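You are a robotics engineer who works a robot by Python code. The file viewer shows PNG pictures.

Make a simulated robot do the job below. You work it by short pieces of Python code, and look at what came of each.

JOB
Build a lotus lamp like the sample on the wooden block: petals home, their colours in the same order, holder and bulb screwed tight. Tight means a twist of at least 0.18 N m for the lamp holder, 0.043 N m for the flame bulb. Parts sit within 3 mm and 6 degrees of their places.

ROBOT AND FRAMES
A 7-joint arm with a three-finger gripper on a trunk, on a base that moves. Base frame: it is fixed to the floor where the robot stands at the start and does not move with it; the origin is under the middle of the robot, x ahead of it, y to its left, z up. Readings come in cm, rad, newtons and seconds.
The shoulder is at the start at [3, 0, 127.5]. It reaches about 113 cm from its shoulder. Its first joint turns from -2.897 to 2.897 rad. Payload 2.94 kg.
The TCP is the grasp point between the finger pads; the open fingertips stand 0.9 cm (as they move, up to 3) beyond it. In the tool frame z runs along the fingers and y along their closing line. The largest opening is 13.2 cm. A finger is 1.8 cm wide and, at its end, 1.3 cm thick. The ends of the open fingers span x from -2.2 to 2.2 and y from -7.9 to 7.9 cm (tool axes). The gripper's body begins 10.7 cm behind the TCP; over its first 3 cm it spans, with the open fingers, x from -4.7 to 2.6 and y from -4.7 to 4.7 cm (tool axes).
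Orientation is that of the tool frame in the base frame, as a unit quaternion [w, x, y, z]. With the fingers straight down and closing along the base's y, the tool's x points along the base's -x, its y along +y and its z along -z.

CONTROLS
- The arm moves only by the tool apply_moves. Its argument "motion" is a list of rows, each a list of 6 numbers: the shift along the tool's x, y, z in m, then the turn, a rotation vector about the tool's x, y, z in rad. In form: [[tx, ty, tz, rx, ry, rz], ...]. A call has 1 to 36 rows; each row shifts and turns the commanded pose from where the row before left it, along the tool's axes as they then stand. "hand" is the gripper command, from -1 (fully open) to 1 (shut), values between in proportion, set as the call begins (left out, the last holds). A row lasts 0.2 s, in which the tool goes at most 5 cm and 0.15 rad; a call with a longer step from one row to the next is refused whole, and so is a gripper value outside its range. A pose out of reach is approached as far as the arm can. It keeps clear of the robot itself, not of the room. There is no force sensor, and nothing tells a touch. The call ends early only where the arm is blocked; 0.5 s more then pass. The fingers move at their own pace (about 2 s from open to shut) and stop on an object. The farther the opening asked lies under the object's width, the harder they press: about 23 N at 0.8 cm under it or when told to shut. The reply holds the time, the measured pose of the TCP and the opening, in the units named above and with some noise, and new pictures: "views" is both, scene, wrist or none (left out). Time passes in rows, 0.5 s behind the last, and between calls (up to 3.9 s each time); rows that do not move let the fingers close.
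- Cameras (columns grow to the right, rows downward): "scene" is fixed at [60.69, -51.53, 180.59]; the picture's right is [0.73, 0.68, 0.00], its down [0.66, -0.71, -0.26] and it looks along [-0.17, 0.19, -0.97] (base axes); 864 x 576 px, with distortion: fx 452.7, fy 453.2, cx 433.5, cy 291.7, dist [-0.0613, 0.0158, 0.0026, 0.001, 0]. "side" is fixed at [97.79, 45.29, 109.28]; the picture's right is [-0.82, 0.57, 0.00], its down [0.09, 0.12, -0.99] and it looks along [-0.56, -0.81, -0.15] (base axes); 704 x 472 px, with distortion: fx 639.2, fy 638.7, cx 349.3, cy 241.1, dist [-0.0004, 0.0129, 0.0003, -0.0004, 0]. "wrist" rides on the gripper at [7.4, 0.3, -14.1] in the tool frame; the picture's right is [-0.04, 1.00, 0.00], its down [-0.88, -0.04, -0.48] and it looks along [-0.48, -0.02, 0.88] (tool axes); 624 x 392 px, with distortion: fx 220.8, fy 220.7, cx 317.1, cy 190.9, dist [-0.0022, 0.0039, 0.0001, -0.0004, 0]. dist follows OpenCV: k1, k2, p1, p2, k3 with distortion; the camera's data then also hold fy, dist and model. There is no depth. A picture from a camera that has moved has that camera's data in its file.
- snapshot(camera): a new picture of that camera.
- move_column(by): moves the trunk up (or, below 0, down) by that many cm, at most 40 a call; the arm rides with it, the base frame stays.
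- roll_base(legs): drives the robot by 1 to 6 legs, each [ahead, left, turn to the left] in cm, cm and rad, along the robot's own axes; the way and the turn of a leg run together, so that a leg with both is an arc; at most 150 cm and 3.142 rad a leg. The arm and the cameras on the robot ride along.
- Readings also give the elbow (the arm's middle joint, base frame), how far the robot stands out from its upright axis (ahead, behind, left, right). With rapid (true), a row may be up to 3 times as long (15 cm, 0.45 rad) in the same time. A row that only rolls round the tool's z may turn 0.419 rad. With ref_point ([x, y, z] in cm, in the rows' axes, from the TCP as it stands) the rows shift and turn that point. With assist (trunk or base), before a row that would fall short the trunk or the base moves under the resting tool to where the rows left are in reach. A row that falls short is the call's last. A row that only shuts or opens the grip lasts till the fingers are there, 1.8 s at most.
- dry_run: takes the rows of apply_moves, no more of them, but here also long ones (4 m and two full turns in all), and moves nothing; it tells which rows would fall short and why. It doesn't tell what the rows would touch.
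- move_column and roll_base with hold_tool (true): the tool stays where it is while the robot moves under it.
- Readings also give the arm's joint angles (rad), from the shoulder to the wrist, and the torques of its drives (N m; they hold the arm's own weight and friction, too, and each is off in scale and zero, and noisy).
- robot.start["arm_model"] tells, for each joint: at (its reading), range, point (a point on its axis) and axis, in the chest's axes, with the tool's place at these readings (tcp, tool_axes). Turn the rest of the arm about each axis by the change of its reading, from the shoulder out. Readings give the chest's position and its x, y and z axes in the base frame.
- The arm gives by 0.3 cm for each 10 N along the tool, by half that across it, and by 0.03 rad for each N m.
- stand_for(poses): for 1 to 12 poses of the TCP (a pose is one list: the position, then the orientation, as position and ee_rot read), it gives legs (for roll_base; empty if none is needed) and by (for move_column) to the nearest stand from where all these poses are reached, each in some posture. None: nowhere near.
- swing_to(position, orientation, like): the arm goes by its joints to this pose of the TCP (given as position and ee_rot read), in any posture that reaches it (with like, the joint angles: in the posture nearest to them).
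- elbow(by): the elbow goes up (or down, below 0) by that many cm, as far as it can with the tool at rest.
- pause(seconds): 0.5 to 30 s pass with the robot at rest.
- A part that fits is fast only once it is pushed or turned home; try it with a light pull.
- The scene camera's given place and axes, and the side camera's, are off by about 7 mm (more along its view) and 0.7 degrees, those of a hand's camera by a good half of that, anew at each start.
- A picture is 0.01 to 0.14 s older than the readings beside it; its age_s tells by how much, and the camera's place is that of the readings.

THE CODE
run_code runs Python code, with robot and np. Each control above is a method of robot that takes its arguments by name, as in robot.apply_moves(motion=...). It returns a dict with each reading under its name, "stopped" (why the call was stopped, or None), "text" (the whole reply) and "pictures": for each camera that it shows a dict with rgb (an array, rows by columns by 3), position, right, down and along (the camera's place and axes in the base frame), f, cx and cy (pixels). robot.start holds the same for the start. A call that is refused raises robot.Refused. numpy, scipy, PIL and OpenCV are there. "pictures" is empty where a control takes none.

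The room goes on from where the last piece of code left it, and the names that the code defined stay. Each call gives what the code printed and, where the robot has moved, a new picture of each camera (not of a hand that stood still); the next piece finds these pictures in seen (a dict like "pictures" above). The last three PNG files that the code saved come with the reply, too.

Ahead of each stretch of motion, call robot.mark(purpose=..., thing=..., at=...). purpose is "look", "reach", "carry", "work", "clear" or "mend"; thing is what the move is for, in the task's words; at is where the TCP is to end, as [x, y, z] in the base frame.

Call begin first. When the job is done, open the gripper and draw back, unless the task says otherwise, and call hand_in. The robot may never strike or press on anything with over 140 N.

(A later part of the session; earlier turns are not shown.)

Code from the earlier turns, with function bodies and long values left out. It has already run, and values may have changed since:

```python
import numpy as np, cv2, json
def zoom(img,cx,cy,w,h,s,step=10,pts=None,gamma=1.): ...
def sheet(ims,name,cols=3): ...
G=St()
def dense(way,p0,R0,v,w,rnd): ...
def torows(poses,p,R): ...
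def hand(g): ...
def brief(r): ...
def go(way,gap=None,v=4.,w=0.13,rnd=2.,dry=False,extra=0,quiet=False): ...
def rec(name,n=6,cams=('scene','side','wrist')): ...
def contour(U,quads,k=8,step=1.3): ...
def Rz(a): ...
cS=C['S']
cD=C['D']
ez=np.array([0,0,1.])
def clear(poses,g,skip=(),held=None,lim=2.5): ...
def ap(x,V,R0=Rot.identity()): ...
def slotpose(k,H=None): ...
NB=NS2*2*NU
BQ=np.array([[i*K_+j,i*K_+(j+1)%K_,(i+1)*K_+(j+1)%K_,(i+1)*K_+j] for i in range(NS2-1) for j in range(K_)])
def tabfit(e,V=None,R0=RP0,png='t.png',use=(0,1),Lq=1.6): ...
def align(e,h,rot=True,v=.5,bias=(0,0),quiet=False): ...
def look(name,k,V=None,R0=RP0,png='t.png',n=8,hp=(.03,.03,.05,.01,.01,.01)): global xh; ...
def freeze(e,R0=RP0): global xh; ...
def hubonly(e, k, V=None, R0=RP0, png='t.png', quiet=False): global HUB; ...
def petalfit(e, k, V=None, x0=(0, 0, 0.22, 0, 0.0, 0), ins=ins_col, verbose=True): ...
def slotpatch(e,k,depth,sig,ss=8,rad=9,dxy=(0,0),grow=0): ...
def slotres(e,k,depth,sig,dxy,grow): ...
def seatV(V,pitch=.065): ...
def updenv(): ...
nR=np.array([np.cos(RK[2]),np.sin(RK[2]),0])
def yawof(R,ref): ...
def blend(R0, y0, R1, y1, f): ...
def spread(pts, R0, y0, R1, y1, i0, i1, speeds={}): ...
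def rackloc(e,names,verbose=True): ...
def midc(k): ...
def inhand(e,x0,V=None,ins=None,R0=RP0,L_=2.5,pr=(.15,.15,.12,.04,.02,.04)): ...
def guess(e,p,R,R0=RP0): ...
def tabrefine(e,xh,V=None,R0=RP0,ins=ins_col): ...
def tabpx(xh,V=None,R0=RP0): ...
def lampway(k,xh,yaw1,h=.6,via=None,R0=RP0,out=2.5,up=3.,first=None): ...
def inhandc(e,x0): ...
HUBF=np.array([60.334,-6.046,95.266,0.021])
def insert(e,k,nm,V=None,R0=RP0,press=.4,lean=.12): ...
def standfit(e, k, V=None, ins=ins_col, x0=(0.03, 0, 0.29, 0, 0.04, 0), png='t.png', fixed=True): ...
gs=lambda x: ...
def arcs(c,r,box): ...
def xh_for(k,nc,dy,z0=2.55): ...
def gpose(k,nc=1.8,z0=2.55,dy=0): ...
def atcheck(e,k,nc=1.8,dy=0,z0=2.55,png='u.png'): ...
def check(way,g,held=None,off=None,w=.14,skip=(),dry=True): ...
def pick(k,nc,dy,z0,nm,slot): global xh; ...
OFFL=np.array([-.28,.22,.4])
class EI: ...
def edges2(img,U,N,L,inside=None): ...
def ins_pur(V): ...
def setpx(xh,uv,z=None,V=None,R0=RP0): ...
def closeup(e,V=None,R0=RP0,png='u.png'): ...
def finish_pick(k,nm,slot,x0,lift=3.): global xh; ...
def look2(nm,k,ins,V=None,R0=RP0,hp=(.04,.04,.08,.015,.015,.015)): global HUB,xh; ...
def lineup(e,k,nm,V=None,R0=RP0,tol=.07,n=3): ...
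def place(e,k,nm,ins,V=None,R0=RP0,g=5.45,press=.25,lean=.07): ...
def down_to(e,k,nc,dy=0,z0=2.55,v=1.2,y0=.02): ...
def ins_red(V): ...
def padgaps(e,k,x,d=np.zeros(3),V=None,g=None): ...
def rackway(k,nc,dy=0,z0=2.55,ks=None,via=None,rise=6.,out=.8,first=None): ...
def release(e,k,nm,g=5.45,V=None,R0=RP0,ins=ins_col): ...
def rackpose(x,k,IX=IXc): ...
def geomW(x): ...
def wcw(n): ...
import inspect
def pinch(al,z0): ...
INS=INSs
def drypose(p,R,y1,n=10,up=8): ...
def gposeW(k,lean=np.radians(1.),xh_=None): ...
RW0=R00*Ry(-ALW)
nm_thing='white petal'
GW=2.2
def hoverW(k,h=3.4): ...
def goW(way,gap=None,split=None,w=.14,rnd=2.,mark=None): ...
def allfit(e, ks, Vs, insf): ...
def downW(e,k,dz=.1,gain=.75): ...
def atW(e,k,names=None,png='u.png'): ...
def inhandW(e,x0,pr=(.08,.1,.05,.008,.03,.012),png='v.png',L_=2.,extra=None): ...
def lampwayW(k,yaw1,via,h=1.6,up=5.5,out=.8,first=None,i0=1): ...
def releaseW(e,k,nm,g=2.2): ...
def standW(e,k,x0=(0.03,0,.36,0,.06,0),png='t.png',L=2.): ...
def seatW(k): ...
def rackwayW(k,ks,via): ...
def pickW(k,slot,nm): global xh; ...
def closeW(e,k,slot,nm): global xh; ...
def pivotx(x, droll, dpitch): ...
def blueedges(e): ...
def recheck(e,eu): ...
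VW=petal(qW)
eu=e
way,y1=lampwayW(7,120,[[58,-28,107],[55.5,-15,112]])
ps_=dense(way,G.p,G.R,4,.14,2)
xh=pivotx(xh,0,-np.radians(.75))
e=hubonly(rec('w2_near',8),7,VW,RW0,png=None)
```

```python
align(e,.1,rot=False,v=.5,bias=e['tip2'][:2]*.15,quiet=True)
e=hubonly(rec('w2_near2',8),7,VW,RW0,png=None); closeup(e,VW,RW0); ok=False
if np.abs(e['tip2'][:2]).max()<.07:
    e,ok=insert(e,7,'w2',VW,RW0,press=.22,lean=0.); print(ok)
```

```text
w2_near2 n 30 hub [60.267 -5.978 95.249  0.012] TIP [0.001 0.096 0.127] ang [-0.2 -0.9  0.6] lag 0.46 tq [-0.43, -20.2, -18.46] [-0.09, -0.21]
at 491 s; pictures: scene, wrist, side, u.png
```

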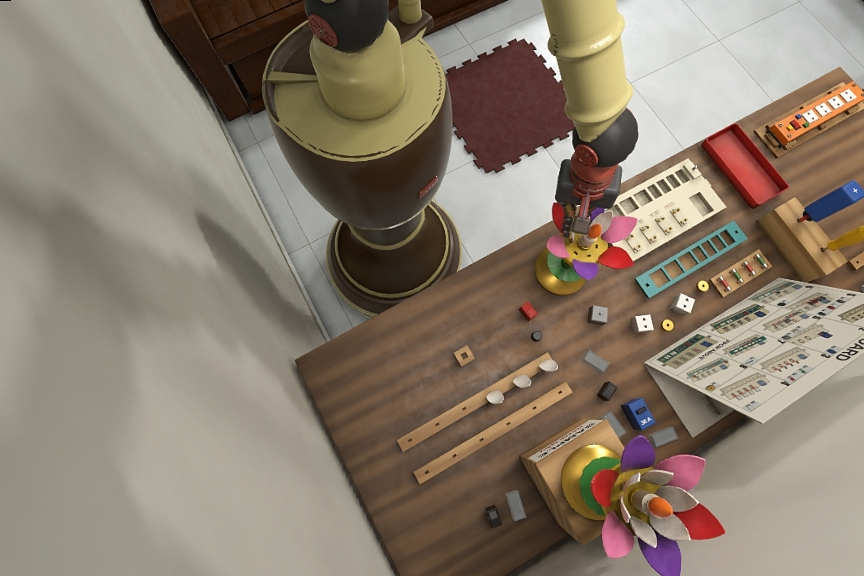

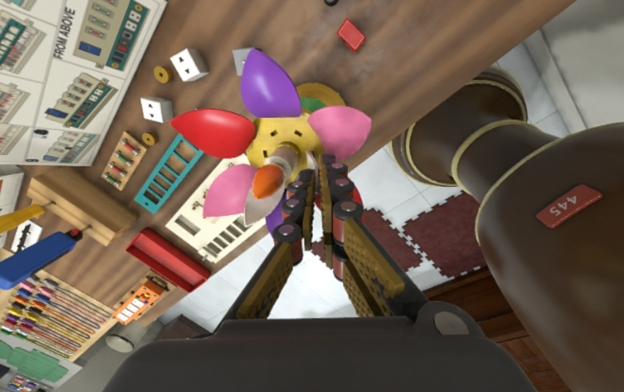

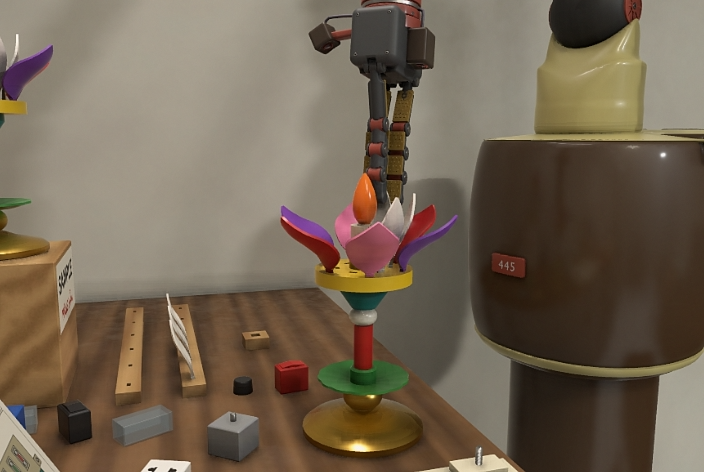

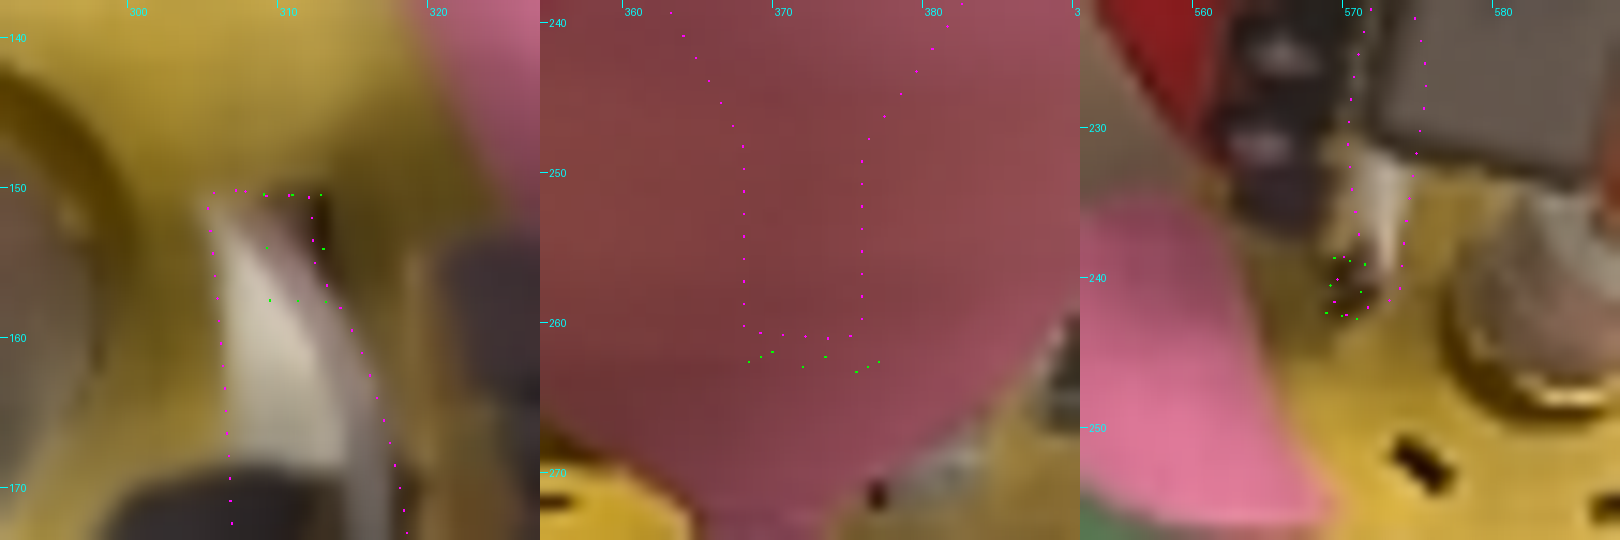

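```python
def insertW(e,k,nm,press=.22,gain=.85):
    ps,Rs=slotpose(k); lag0=e['lag']
    robot.mark(purpose='work',thing=nm_thing,at=list((G.p-ez*1.2).round(1)))
    d=-Rs.apply([*(e['tip2'][:2]*gain),0]); h=e['tip2'][2]
    go([(G.p+d-ez*max(h-.1,0),None,.15),(G.p+d-ez*(h+.45),None,.35)],rnd=1.,quiet=True)
    e=hubonly(rec(nm+'_in',6),k,VW,RW0,png=None)
    if e['tip2'][2]>-.27 or e['lag']-lag0>.17: print('BLOCKED?'); closeup(e,VW,RW0,'t.png'); return e,False
    d=-Rs.apply([*(e['tip2'][:2]*.5),0]); p=G.p+d-ez*(e['tip2'][2]+1.08)
    go([(p,None,.4),(p-ez*press,None,.25)],rnd=1.,quiet=True)
    e=hubonly(rec(nm+'_home',6),k,VW,RW0,png='t.png'); e['lag0']=lag0; return e,True
e['tip2'][0]-=.02
e,ok=insertW(e,7,'w2'); print(ok)
if ok and e['tip2'][2]<-.95 and e['lag']-e['lag0']>.08:
    e=releaseW(e,7,'w2'); xs=standW(e,7); print(padgaps(e,7,xs,V=VW))
```

```text
w2_in n 32 hub [60.244 -5.979 95.255  0.02 ] TIP [ 0.025  0.074 -0.487] ang [-0.2 -1.   0.2] lag 0.43 tq [-0.51, -20.79, -18.1] [-0.1, -0.17]
w2_home n 31 hub [60.23  -5.963 95.243  0.02 ] TIP [ 0.018  0.042 -0.951] ang [-0.2 -0.8  0.1] lag 0.77 tq [-0.92, -16.51, -15.78] [-0.02, -0.4]
True
t 495.0 pos [56.22, -8.35, 103.26] err [-0.383 -0.002  0.47 ] rot [ 0.003 -0.004  0.   ] gap 2.2 
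w2_rel n 31 hub [60.216 -5.981 95.27   0.021] TIP [-0.026 -0.022 -1.072] ang [ 0.  -0.6 -0. ] lag 0.41 tq [-0.59, -19.77, -18.59] [-0.12, -0.1]
  stands: root [ 0.03 -0.01  0.57] ang [-0.3  3.8 -0.3] [(70, 0.1), (2, 1.18), (0, 0)] sd 0.06 [0.3 0.1 0.3]
(np.float64(1.36), np.float64(0.44))
at 495 s; pictures: scene, wrist, side, t.png
```

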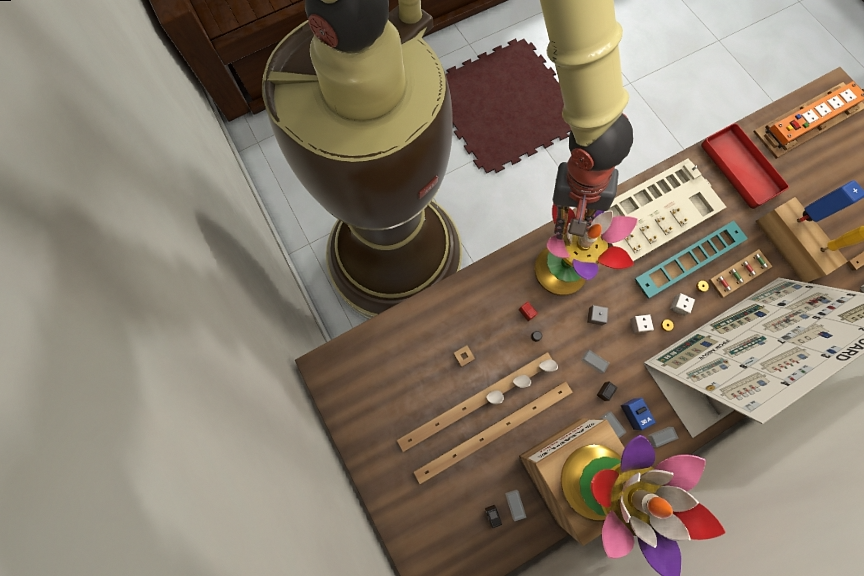

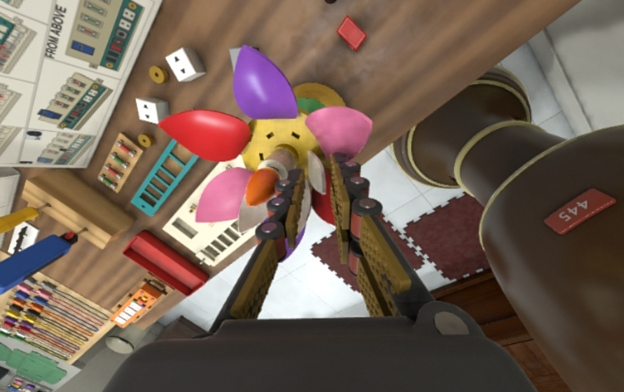

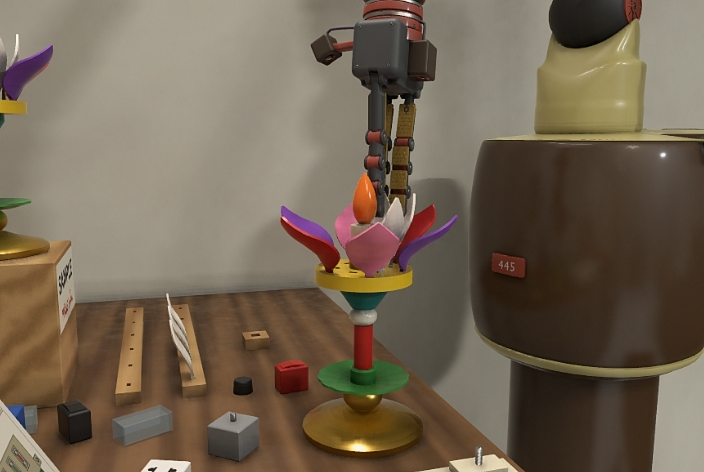

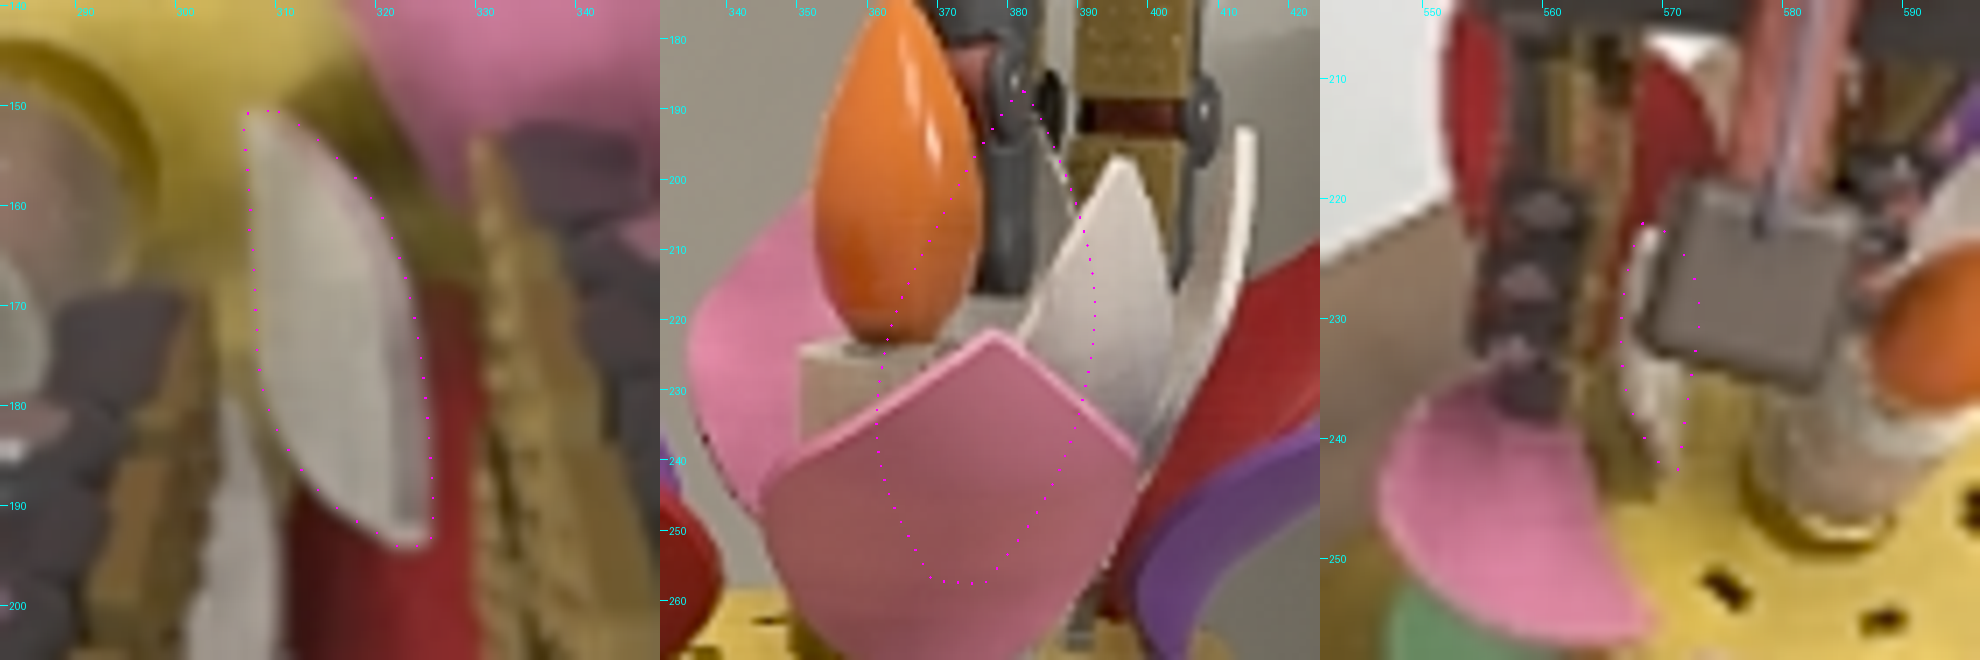

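```python
seatW(7); HUB=HUBF.copy(); updenv()
OFFR=np.array([-.17,.24,.4])
def runposes(poses,gap=None):
    rows=torows(poses,G.p,G.R); n=len(rows); m=-(-n//36); cuts=[round(i*n/m) for i in range(m+1)]
    for a,b in zip(cuts,cuts[1:]):
        r=robot.apply_moves(motion=rows[a:b],**({'hand':hand(gap)} if gap is not None and a==0 else {})); G.last=r; G.p,G.R=poses[b-1]
        if r['stopped']: print(r['text']); break
    brief(r); return r
way,y1=rackwayW(3,7,[[56,-22,109]])
ps_=dense(way,G.p,G.R,4,.14,2); clear([(p+OFFL,R) for p,R in ps_],GW); print(len(ps_),y1)
runposes(ps_[:5]); e=rec('w2_left',10)
def sideview(e,png='a.png',ks=None,wd=130):
    ims=[]
    for c_,n,w_,hz in[(cD,'side',wd,5.),(cS,'scene',int(wd*.62),4.)]:
        u=c_.proj(HUBF[:3]+ez*hz); ps=[]
        for k in ks or [j for j in INS if j%2]:
            p_,R_=slotpose(k,HUBF); ps.append(contour(c_.proj(p_+R_.apply(INS[k][:NB])),BQ,step=2.)[0])
        ims.append(zoom(e['pics'][n]['rgb'],u[0],u[1],w_,w_,980/w_,pts=ps))
    sheet(ims,png,2)
sideview(e)
```

```text
clear: s7/pair 0.28@0, lamp/single 0.66@0, w3/pair 1.13@37, s8/pair 1.18@0, s6/pair 1.20@0, s7/single 1.48@0, w3/single 1.75@37, s5/pair 1.93@0, s5/single 1.99@0
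38 -107.93138267795342
t 496.6 pos [55.31, -9.23, 109.48] err [-0.307  0.108  0.564] rot [ 0.    -0.006 -0.006] gap 2.2
at 497 s; pictures: scene, wrist, side, a.png
```

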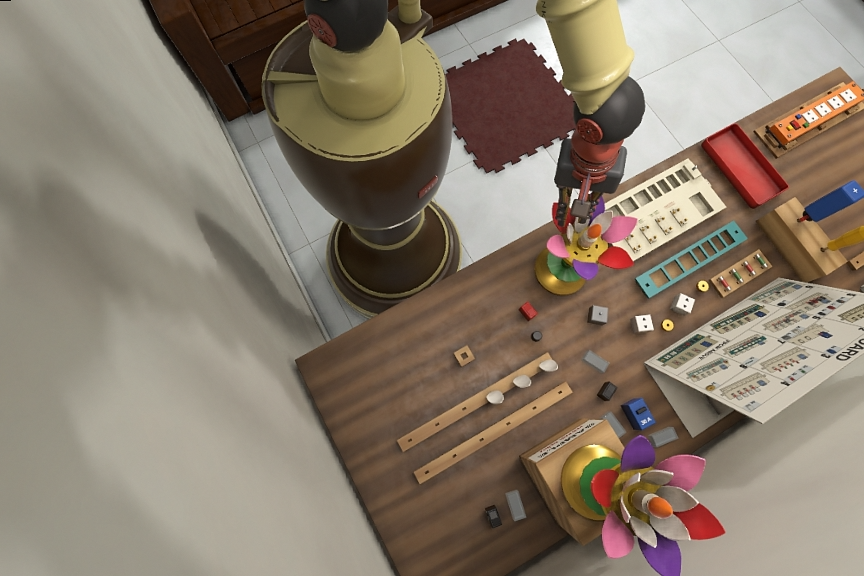

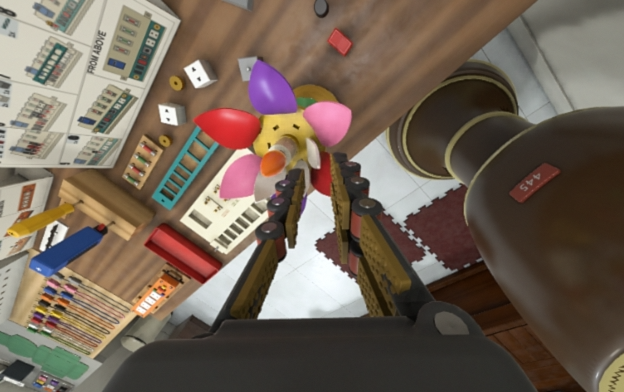

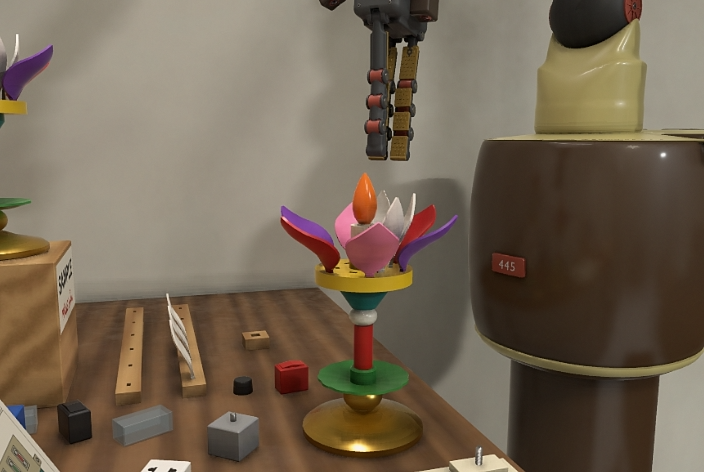

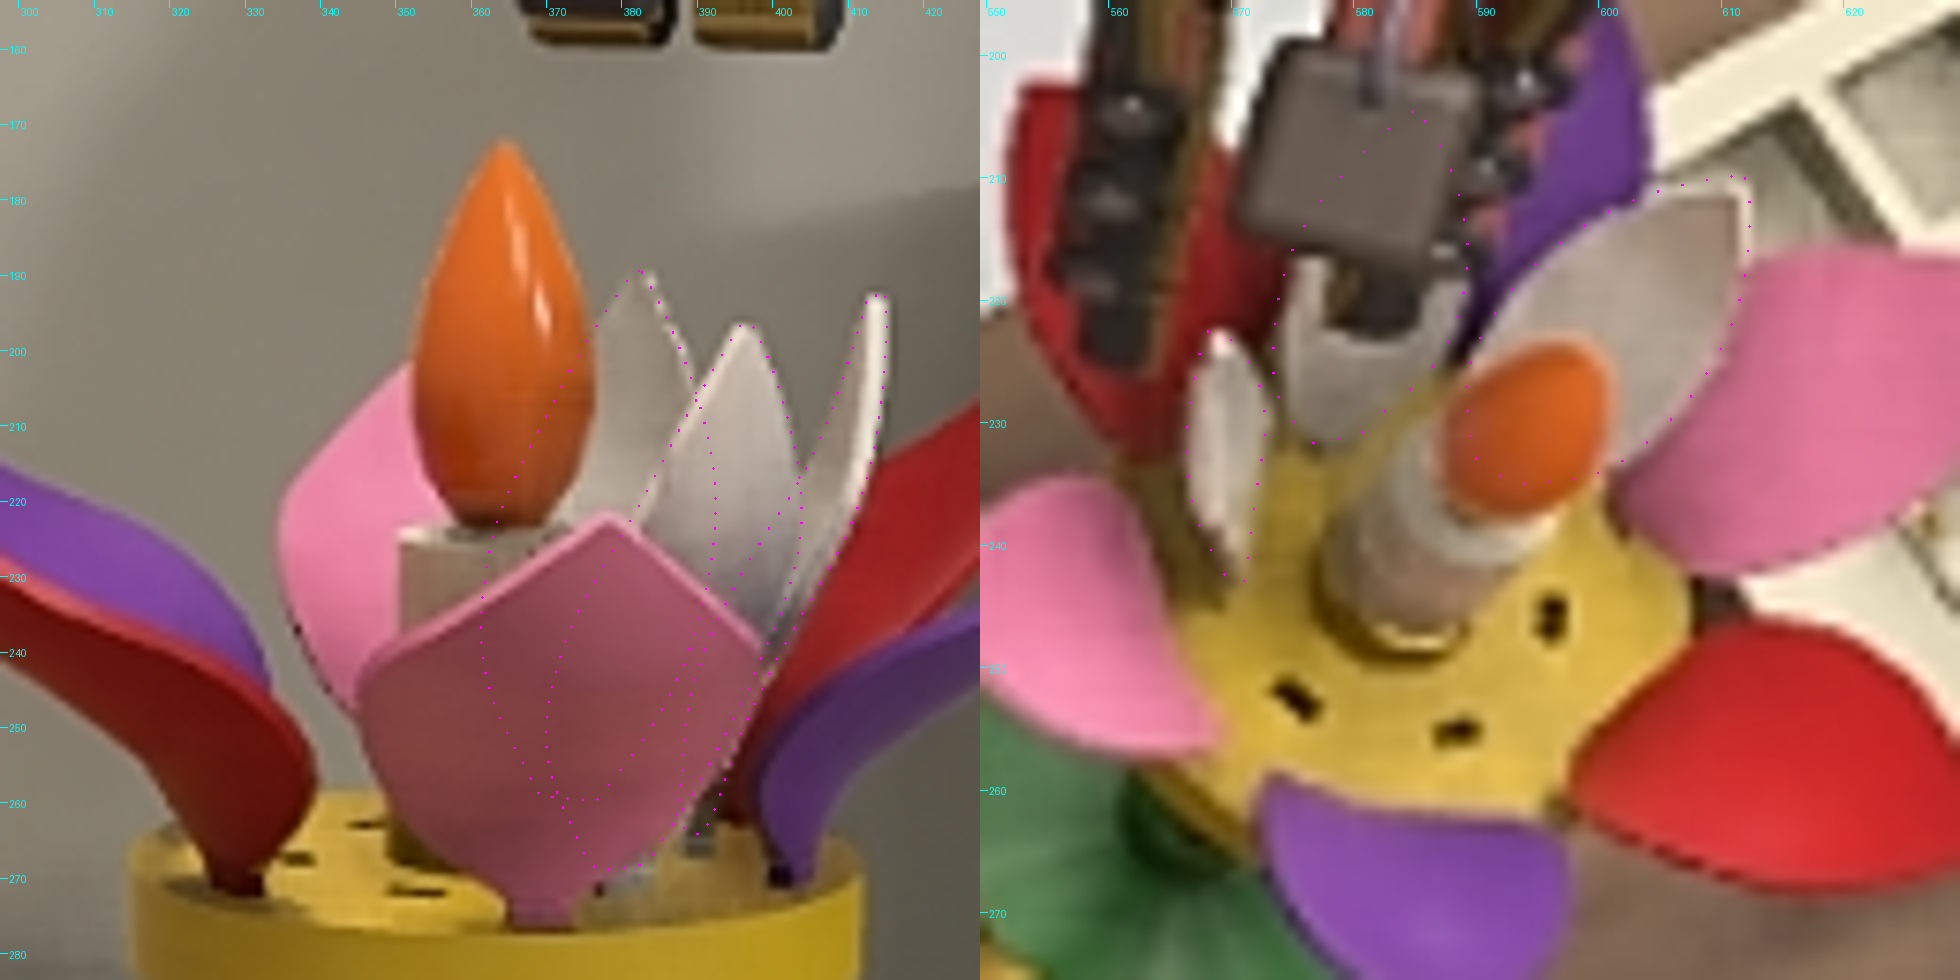

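```python
robot.mark(purpose='reach',thing='white petal',at=list(gposeW(3)[0].round(1)))
runposes(ps_[5:]); G.yaw=y1
def downW(e,k,dz=0.,gain=.6):
    pt,Rt=e['T']; p,R=gposeW(k); tip=np.array([0,0,2.6]); d=Rt.inv().apply(p+R.apply(tip)-pt-Rt.apply(tip)); print('to grasp (tool)',d.round(2))
    d[2]+=.37-(pt-e['cp'])[2]; d[:2]+=[-.06,.07]; d[:2]*=.8
    return go([(G.p+Rt.apply(d*[1,1,.3]),None,.9),(G.p+Rt.apply(d),None,1.2)],rnd=1.)
e,ok=pickW(3,9,'w3')
```

```text
t 504.2 pos [69.21, -40.6, 90.71] err [-0.312 -0.033  0.395] rot [ 0.004  0.007 -0.005] gap 2.2 
rackloc [(58, 0.09), (71, 0.1)] true-cmd [-0.196  0.036  0.418] [0.007 0.001 0.005] dprior [ 0.05   0.051  0.009  0.    -0.001  0.001]
to grasp (tool) [ 0.17 -0.05  3.42]
t 505.7 pos [68.91, -40.14, 87.49] err [-0.286  0.21   0.529] rot [ 0.004  0.007 -0.005] gap 2.2 
rackloc [(56, 0.09), (80, 0.09)] true-cmd [-0.203  0.387  0.435] [0.008 0.001 0.004] dprior [ 0.112  0.112 -0.047  0.    -0.     0.   ]
grasp offset (tool) [-0.252  0.049  0.05 ] ang [ 0.1 -0.3  0.2]
OFF
at 506 s; pictures: scene, wrist, side, u.png
```

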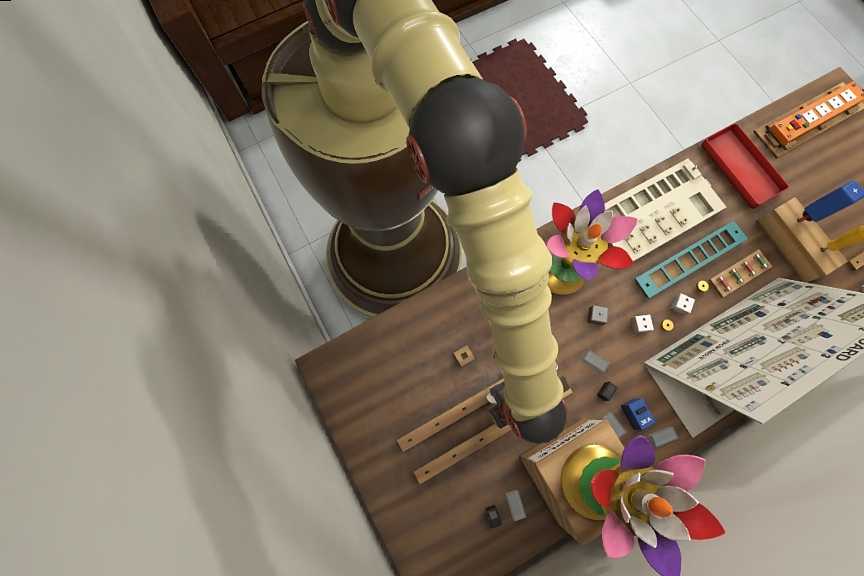

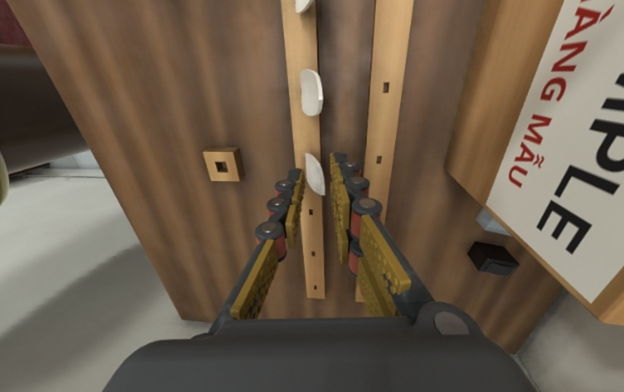

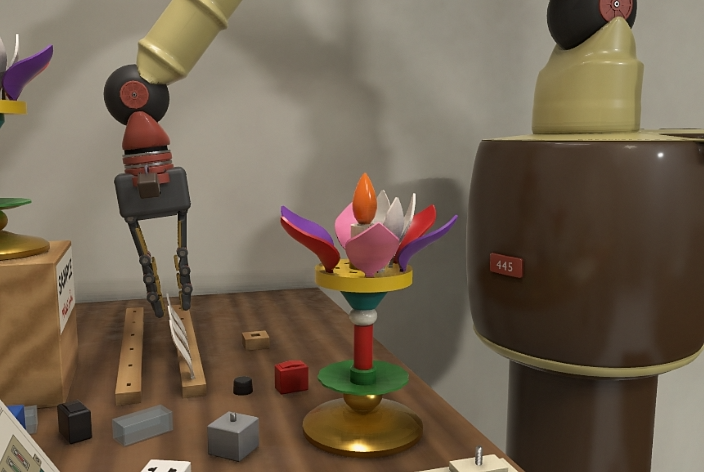

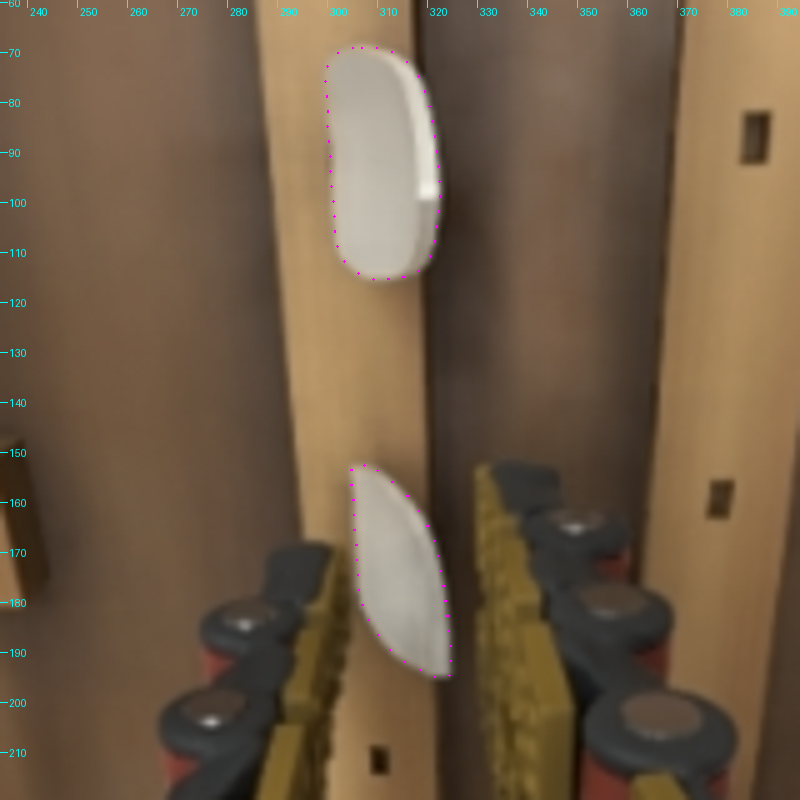

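```python
go([(G.p+G.R.apply([-.19,0,.1]),None,.5)],rnd=.5,quiet=True)
e=rec('w3_at2',8); d=atW(e,3,png=None)
if np.abs(d[:2]).max()<.18: e,ok=closeW(e,3,9,'w3')
```

```text
rackloc [(58, 0.11), (82, 0.1)] true-cmd [-0.17   0.318  0.318] [0.009 0.002 0.004] dprior [-0.031  0.044  0.044  0.    -0.    -0.   ]
grasp offset (tool) [-0.006 -0.013 -0.159] ang [ 0.1 -0.3  0.2]
before closing [-0.082 -1.197  7.786] [-0.5  3.  -0.1]
t 507.2 pos [68.97, -40.35, 87.23] err [-0.157  0.178  0.368] rot [ 0.007  0.007 -0.005] gap 0.4 
in hand [-0.1  -1.11  7.79] [-0.6 -0.8  0.4] 25 0.13 tab tip [-0.113 -0.974  8.962]
t 508.5 pos [68.9, -40.45, 90.2] err [-0.227  0.078  0.338] rot [ 0.004 -0.    -0.004] gap 0.4 
in hand [-0.012 -1.09   7.812] [-0.1 -1.6 -0.4] 29 0.16 tab tip [-0.014 -0.937  8.982]
at 509 s; pictures: scene, wrist, side, v.png
```

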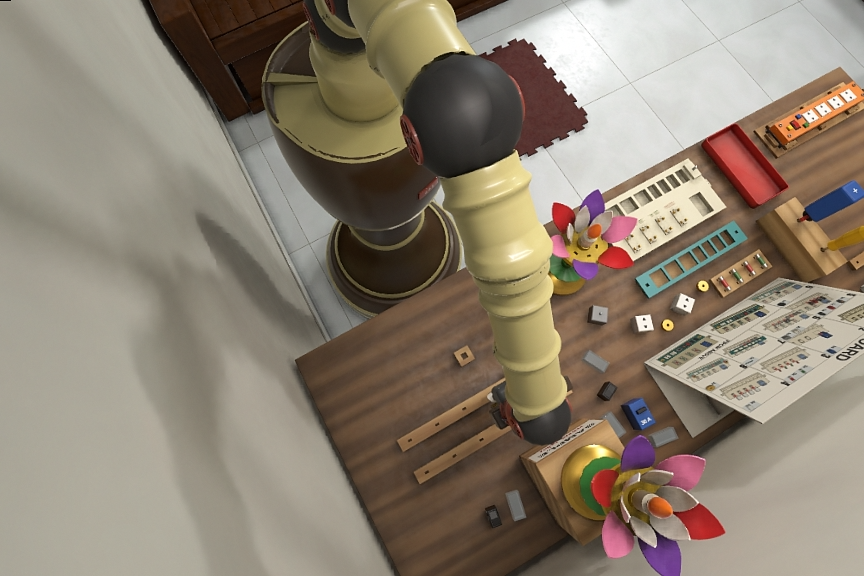

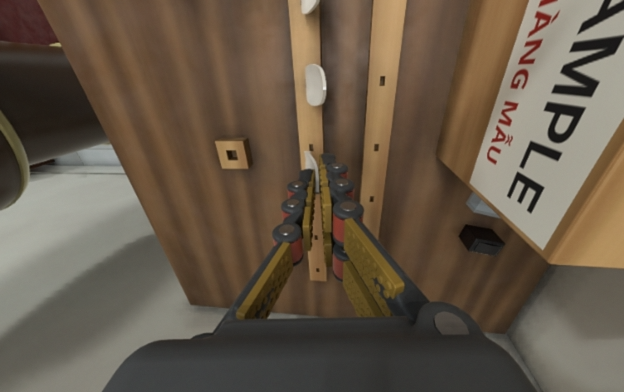

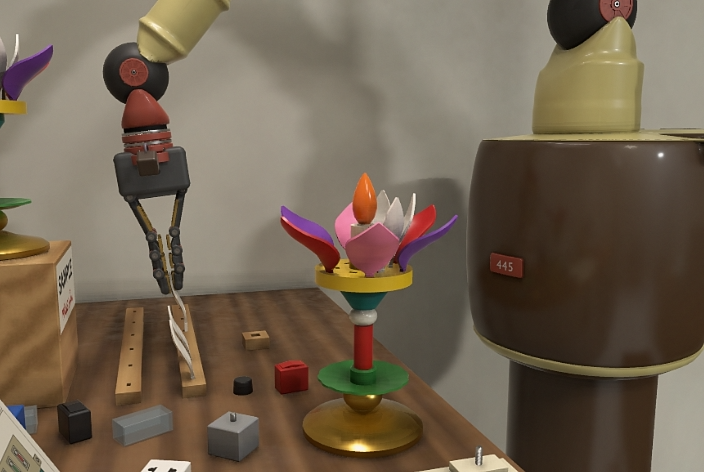

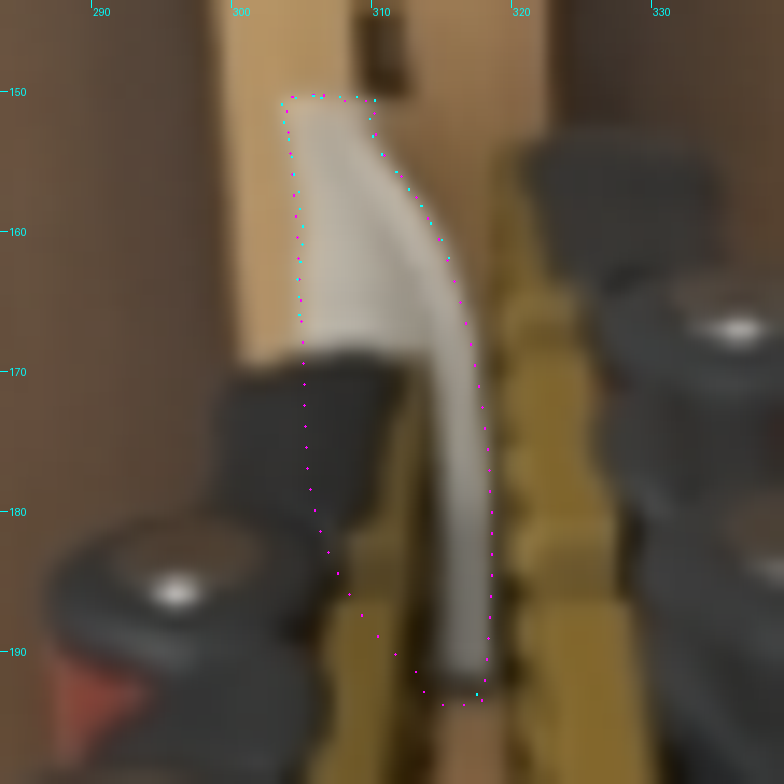

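```python
eu=e; xu=xh.copy(); HUB=HUBF.copy(); updenv()
xh=pivotx(xu,0,-np.radians(.7))
way,y1=lampwayW(9,-178,[[62,-27,106],[60.5,-16,111.5]],first=[G.p-nR*2.5+ez*6.5])
ps_=dense(way,G.p,G.R,4,.14,2); clear([(p+OFFL,R) for p,R in ps_],.3,held=ap(xh,VW[::3],RW0),lim=4); print(len(ps_),y1)
ex=ps_+[(ps_[-1][0]-ez*3,ps_[-1][1]),(ps_[-1][0]-ez*3,Rz(-.04)*ps_[-1][1]),(ps_[-1][0]-ez*3,Rz(-.08)*ps_[-1][1]),(ps_[-1][0]-ez*3,Rz(-.12)*ps_[-1][1]),(ps_[-1][0]-ez*3,Rz(-.2)*ps_[-1][1])]
print(robot.dry_run(motion=torows(ex,G.p,G.R))['text'])
```

```text
clear: lamp/held 1.09@15, s7/held 1.44@16, s10/held 1.66@16, s8/held 1.74@16, lamp/single 2.04@16, s7/pair 2.72@16, s7/single 3.41@16, lamp/pair 3.53@16, s8/pair 3.77@16, s10/pair 3.78@16, s5/held 3.93@16, s0/held 3.96@16, s6/held 3.98@16
17 -178.44532290527792
would fall short: row 22 (row 22: joint 7 at its end (1 is at the shoulder); short by 0.0 cm and 0.07 rad; another posture of the arm reaches the last pose; with assist the robot looks for a place from which the rows are in reach)
at 509 s; pictures: scene, wrist, side
```

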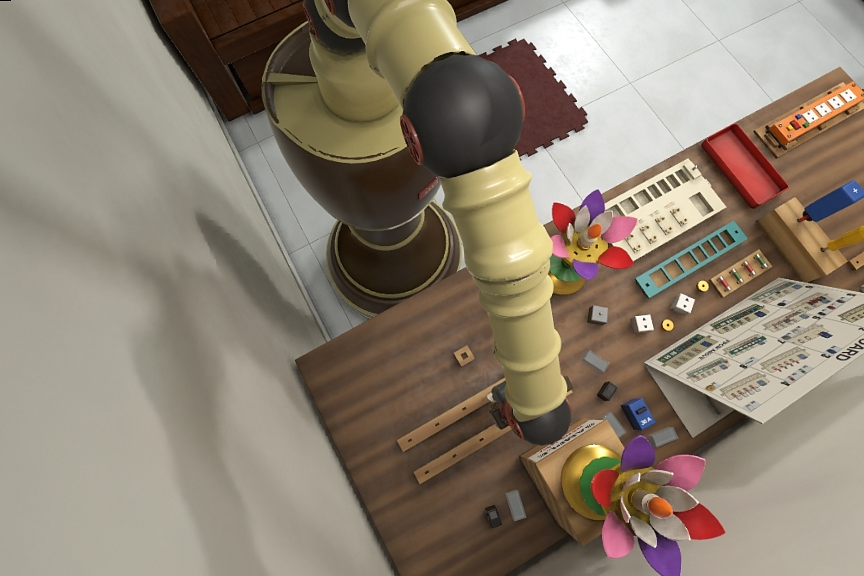

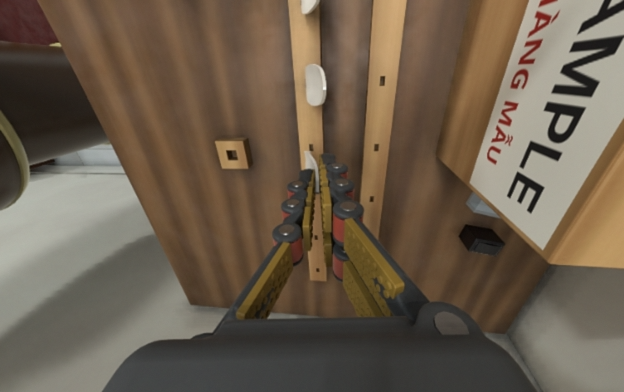

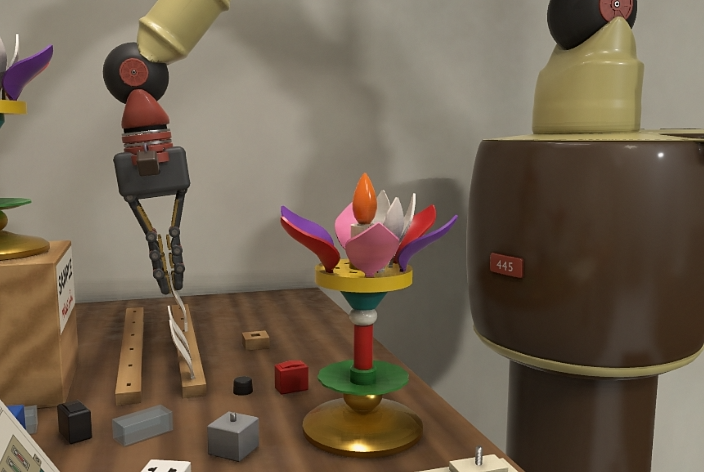

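```python
runposes(ps_); G.yaw=y1; print(G.last['joint angles'])
e=rec('w3_hover',10); du,dv=recheck(e,eu)
hubonly(e,9,VW,RW0,png='t.png'); closeup(e,VW,RW0); print(len(e['ms']))
```

```text
t 512.9 pos [60.54, -10.89, 106.01] err [-0.187  0.177  0.522] rot [ 0.006 -0.004 -0.004] gap 0.4 
[-0.031, 0.159, 0.63, 1.693, 0.243, 0.668, 2.951]
edge shift since lift: u [-0.02  4.64  5.13  4.93  4.72] v 0.14 [128. 118. 100.  88.  79.  91.]
w3_hover n 24 hub [60.251 -6.054 95.258  0.015] TIP [0.098 0.177 1.517] ang [-0.1  0.2  0.4] lag 0.31 tq [-0.41, -23.26, -20.79] [-0.05, 0.25]
33
at 513 s; pictures: scene, wrist, side, t.png, u.png
```

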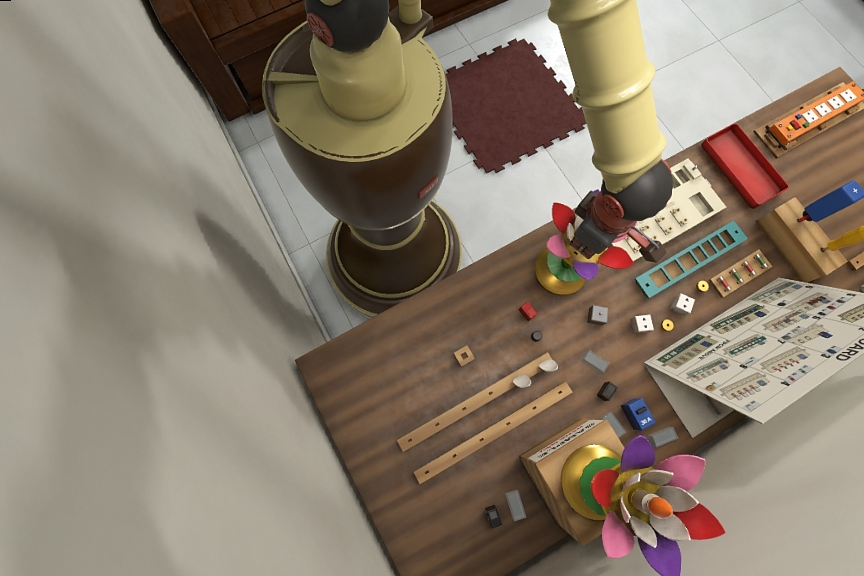

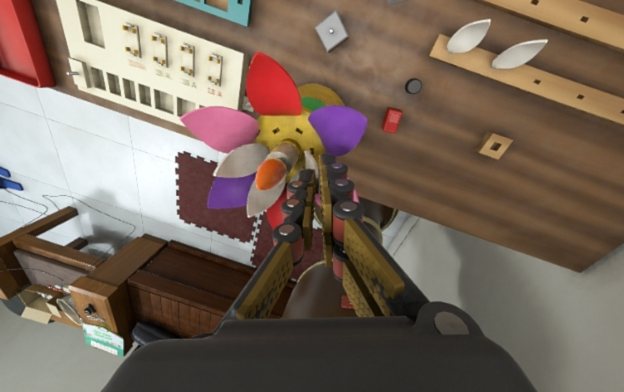

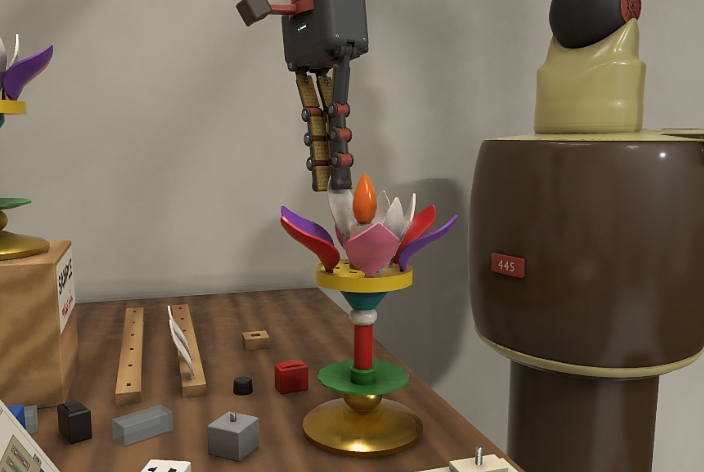

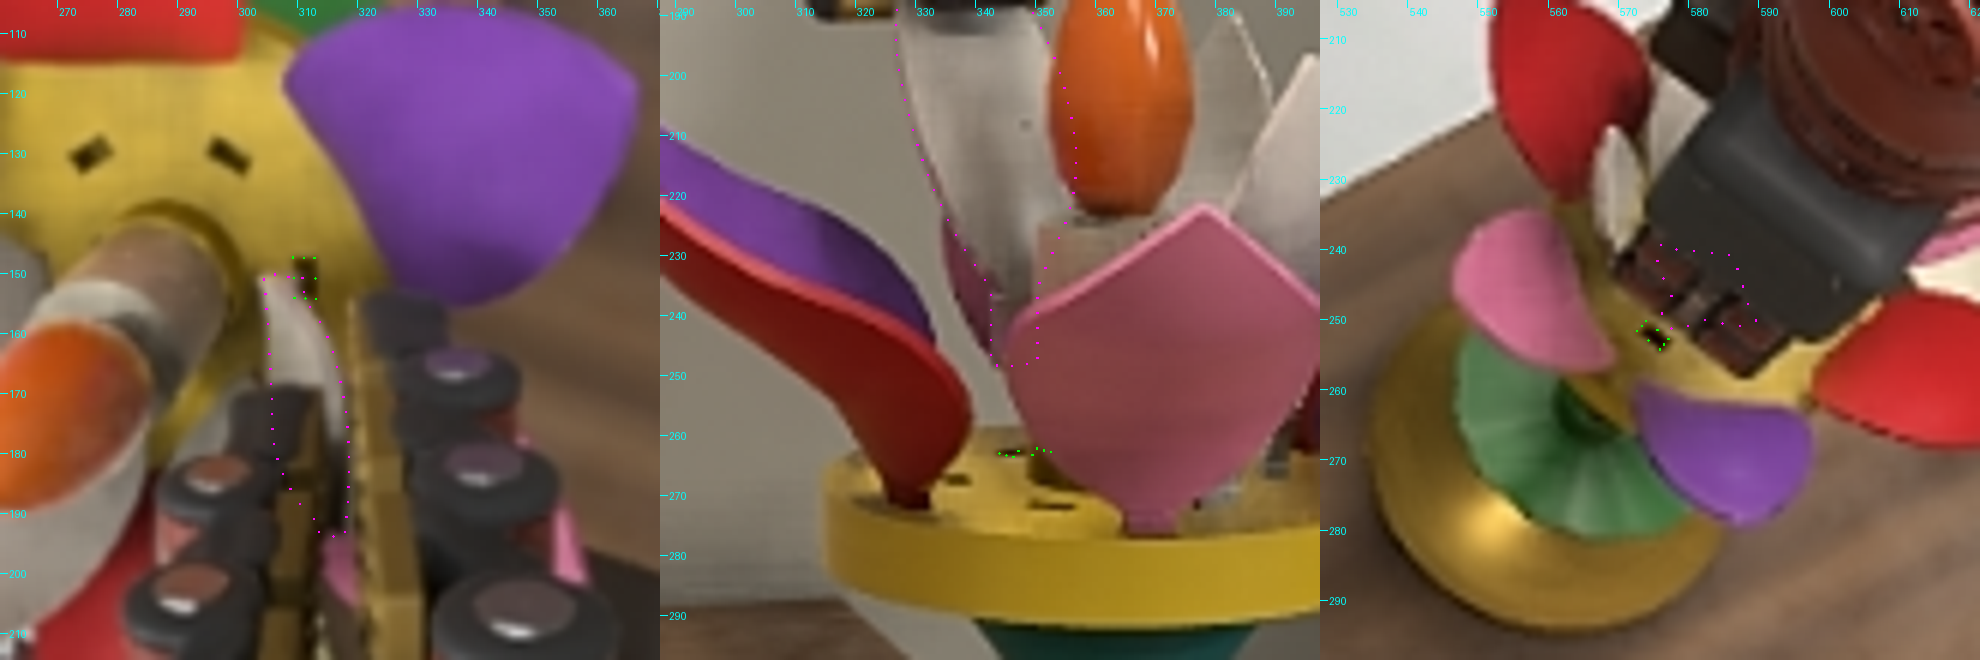

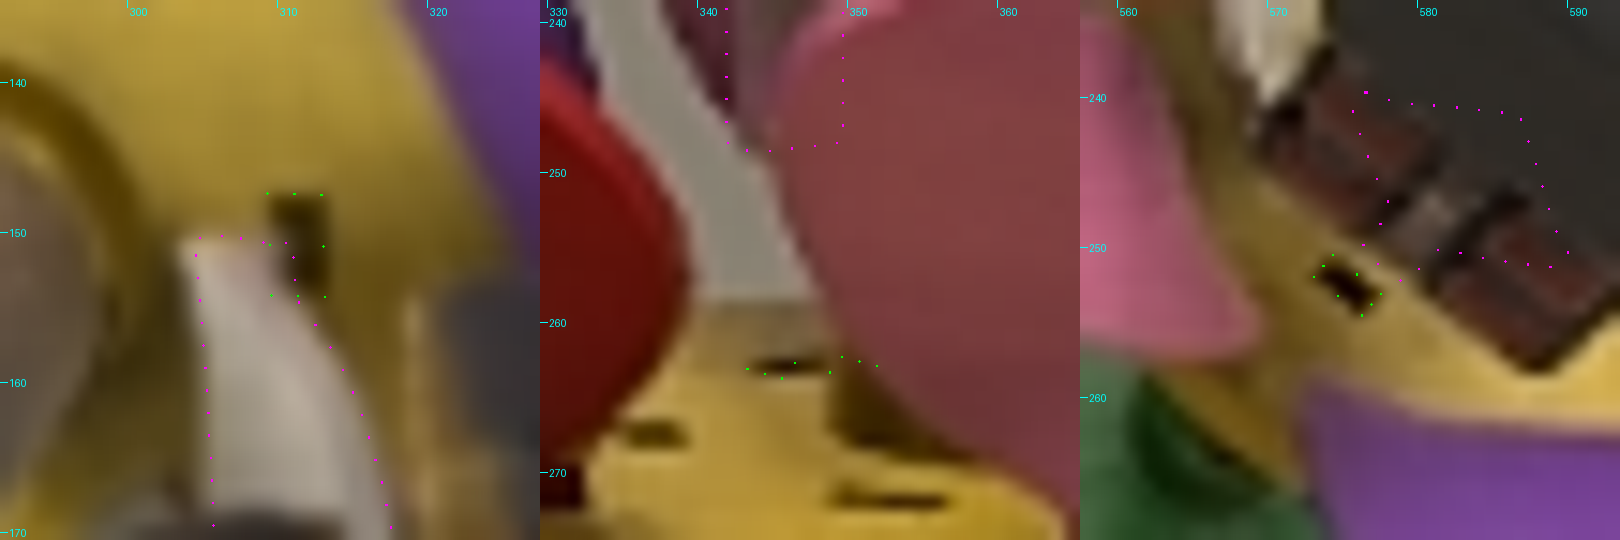

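```python
src=inspect.getsource(hubonly).replace("x=np.r_[HUB,0,0]; xp=x.copy(); pr=np.array([.2,.2,.1,.02,.002,.002])","x=np.r_[HUB[:3],HUBF[3],0,0]; xp=x.copy(); pr=np.array([.2,.2,.06,.003,.002,.002])")
exec(src)
xh=pivotx(xu,0,-np.radians(.1)); hubonly(e,9,VW,RW0,png=None)
align(e,.1,rot=False,v=.8,bias=e['tip2'][:2]*.15,quiet=True)
e=hubonly(rec('w3_near',8),9,VW,RW0,png=None); closeup(e,VW,RW0)
```

```text
w3_hover n 27 hub [60.257 -6.074 95.278  0.019] TIP [0.003 0.159 1.516] ang [-0.1  0.8  0.2] lag 0.29 tq [-0.41, -23.26, -20.79] [-0.05, 0.25]
w3_near n 20 hub [60.255 -6.09  95.268  0.019] TIP [ 0.054 -0.03   0.193] ang [-0.1  0.9  0.2] lag 0.38 tq [-0.83, -23.18, -19.92] [0.07, 0.22]
at 514 s; pictures: scene, wrist, side, u.png
```

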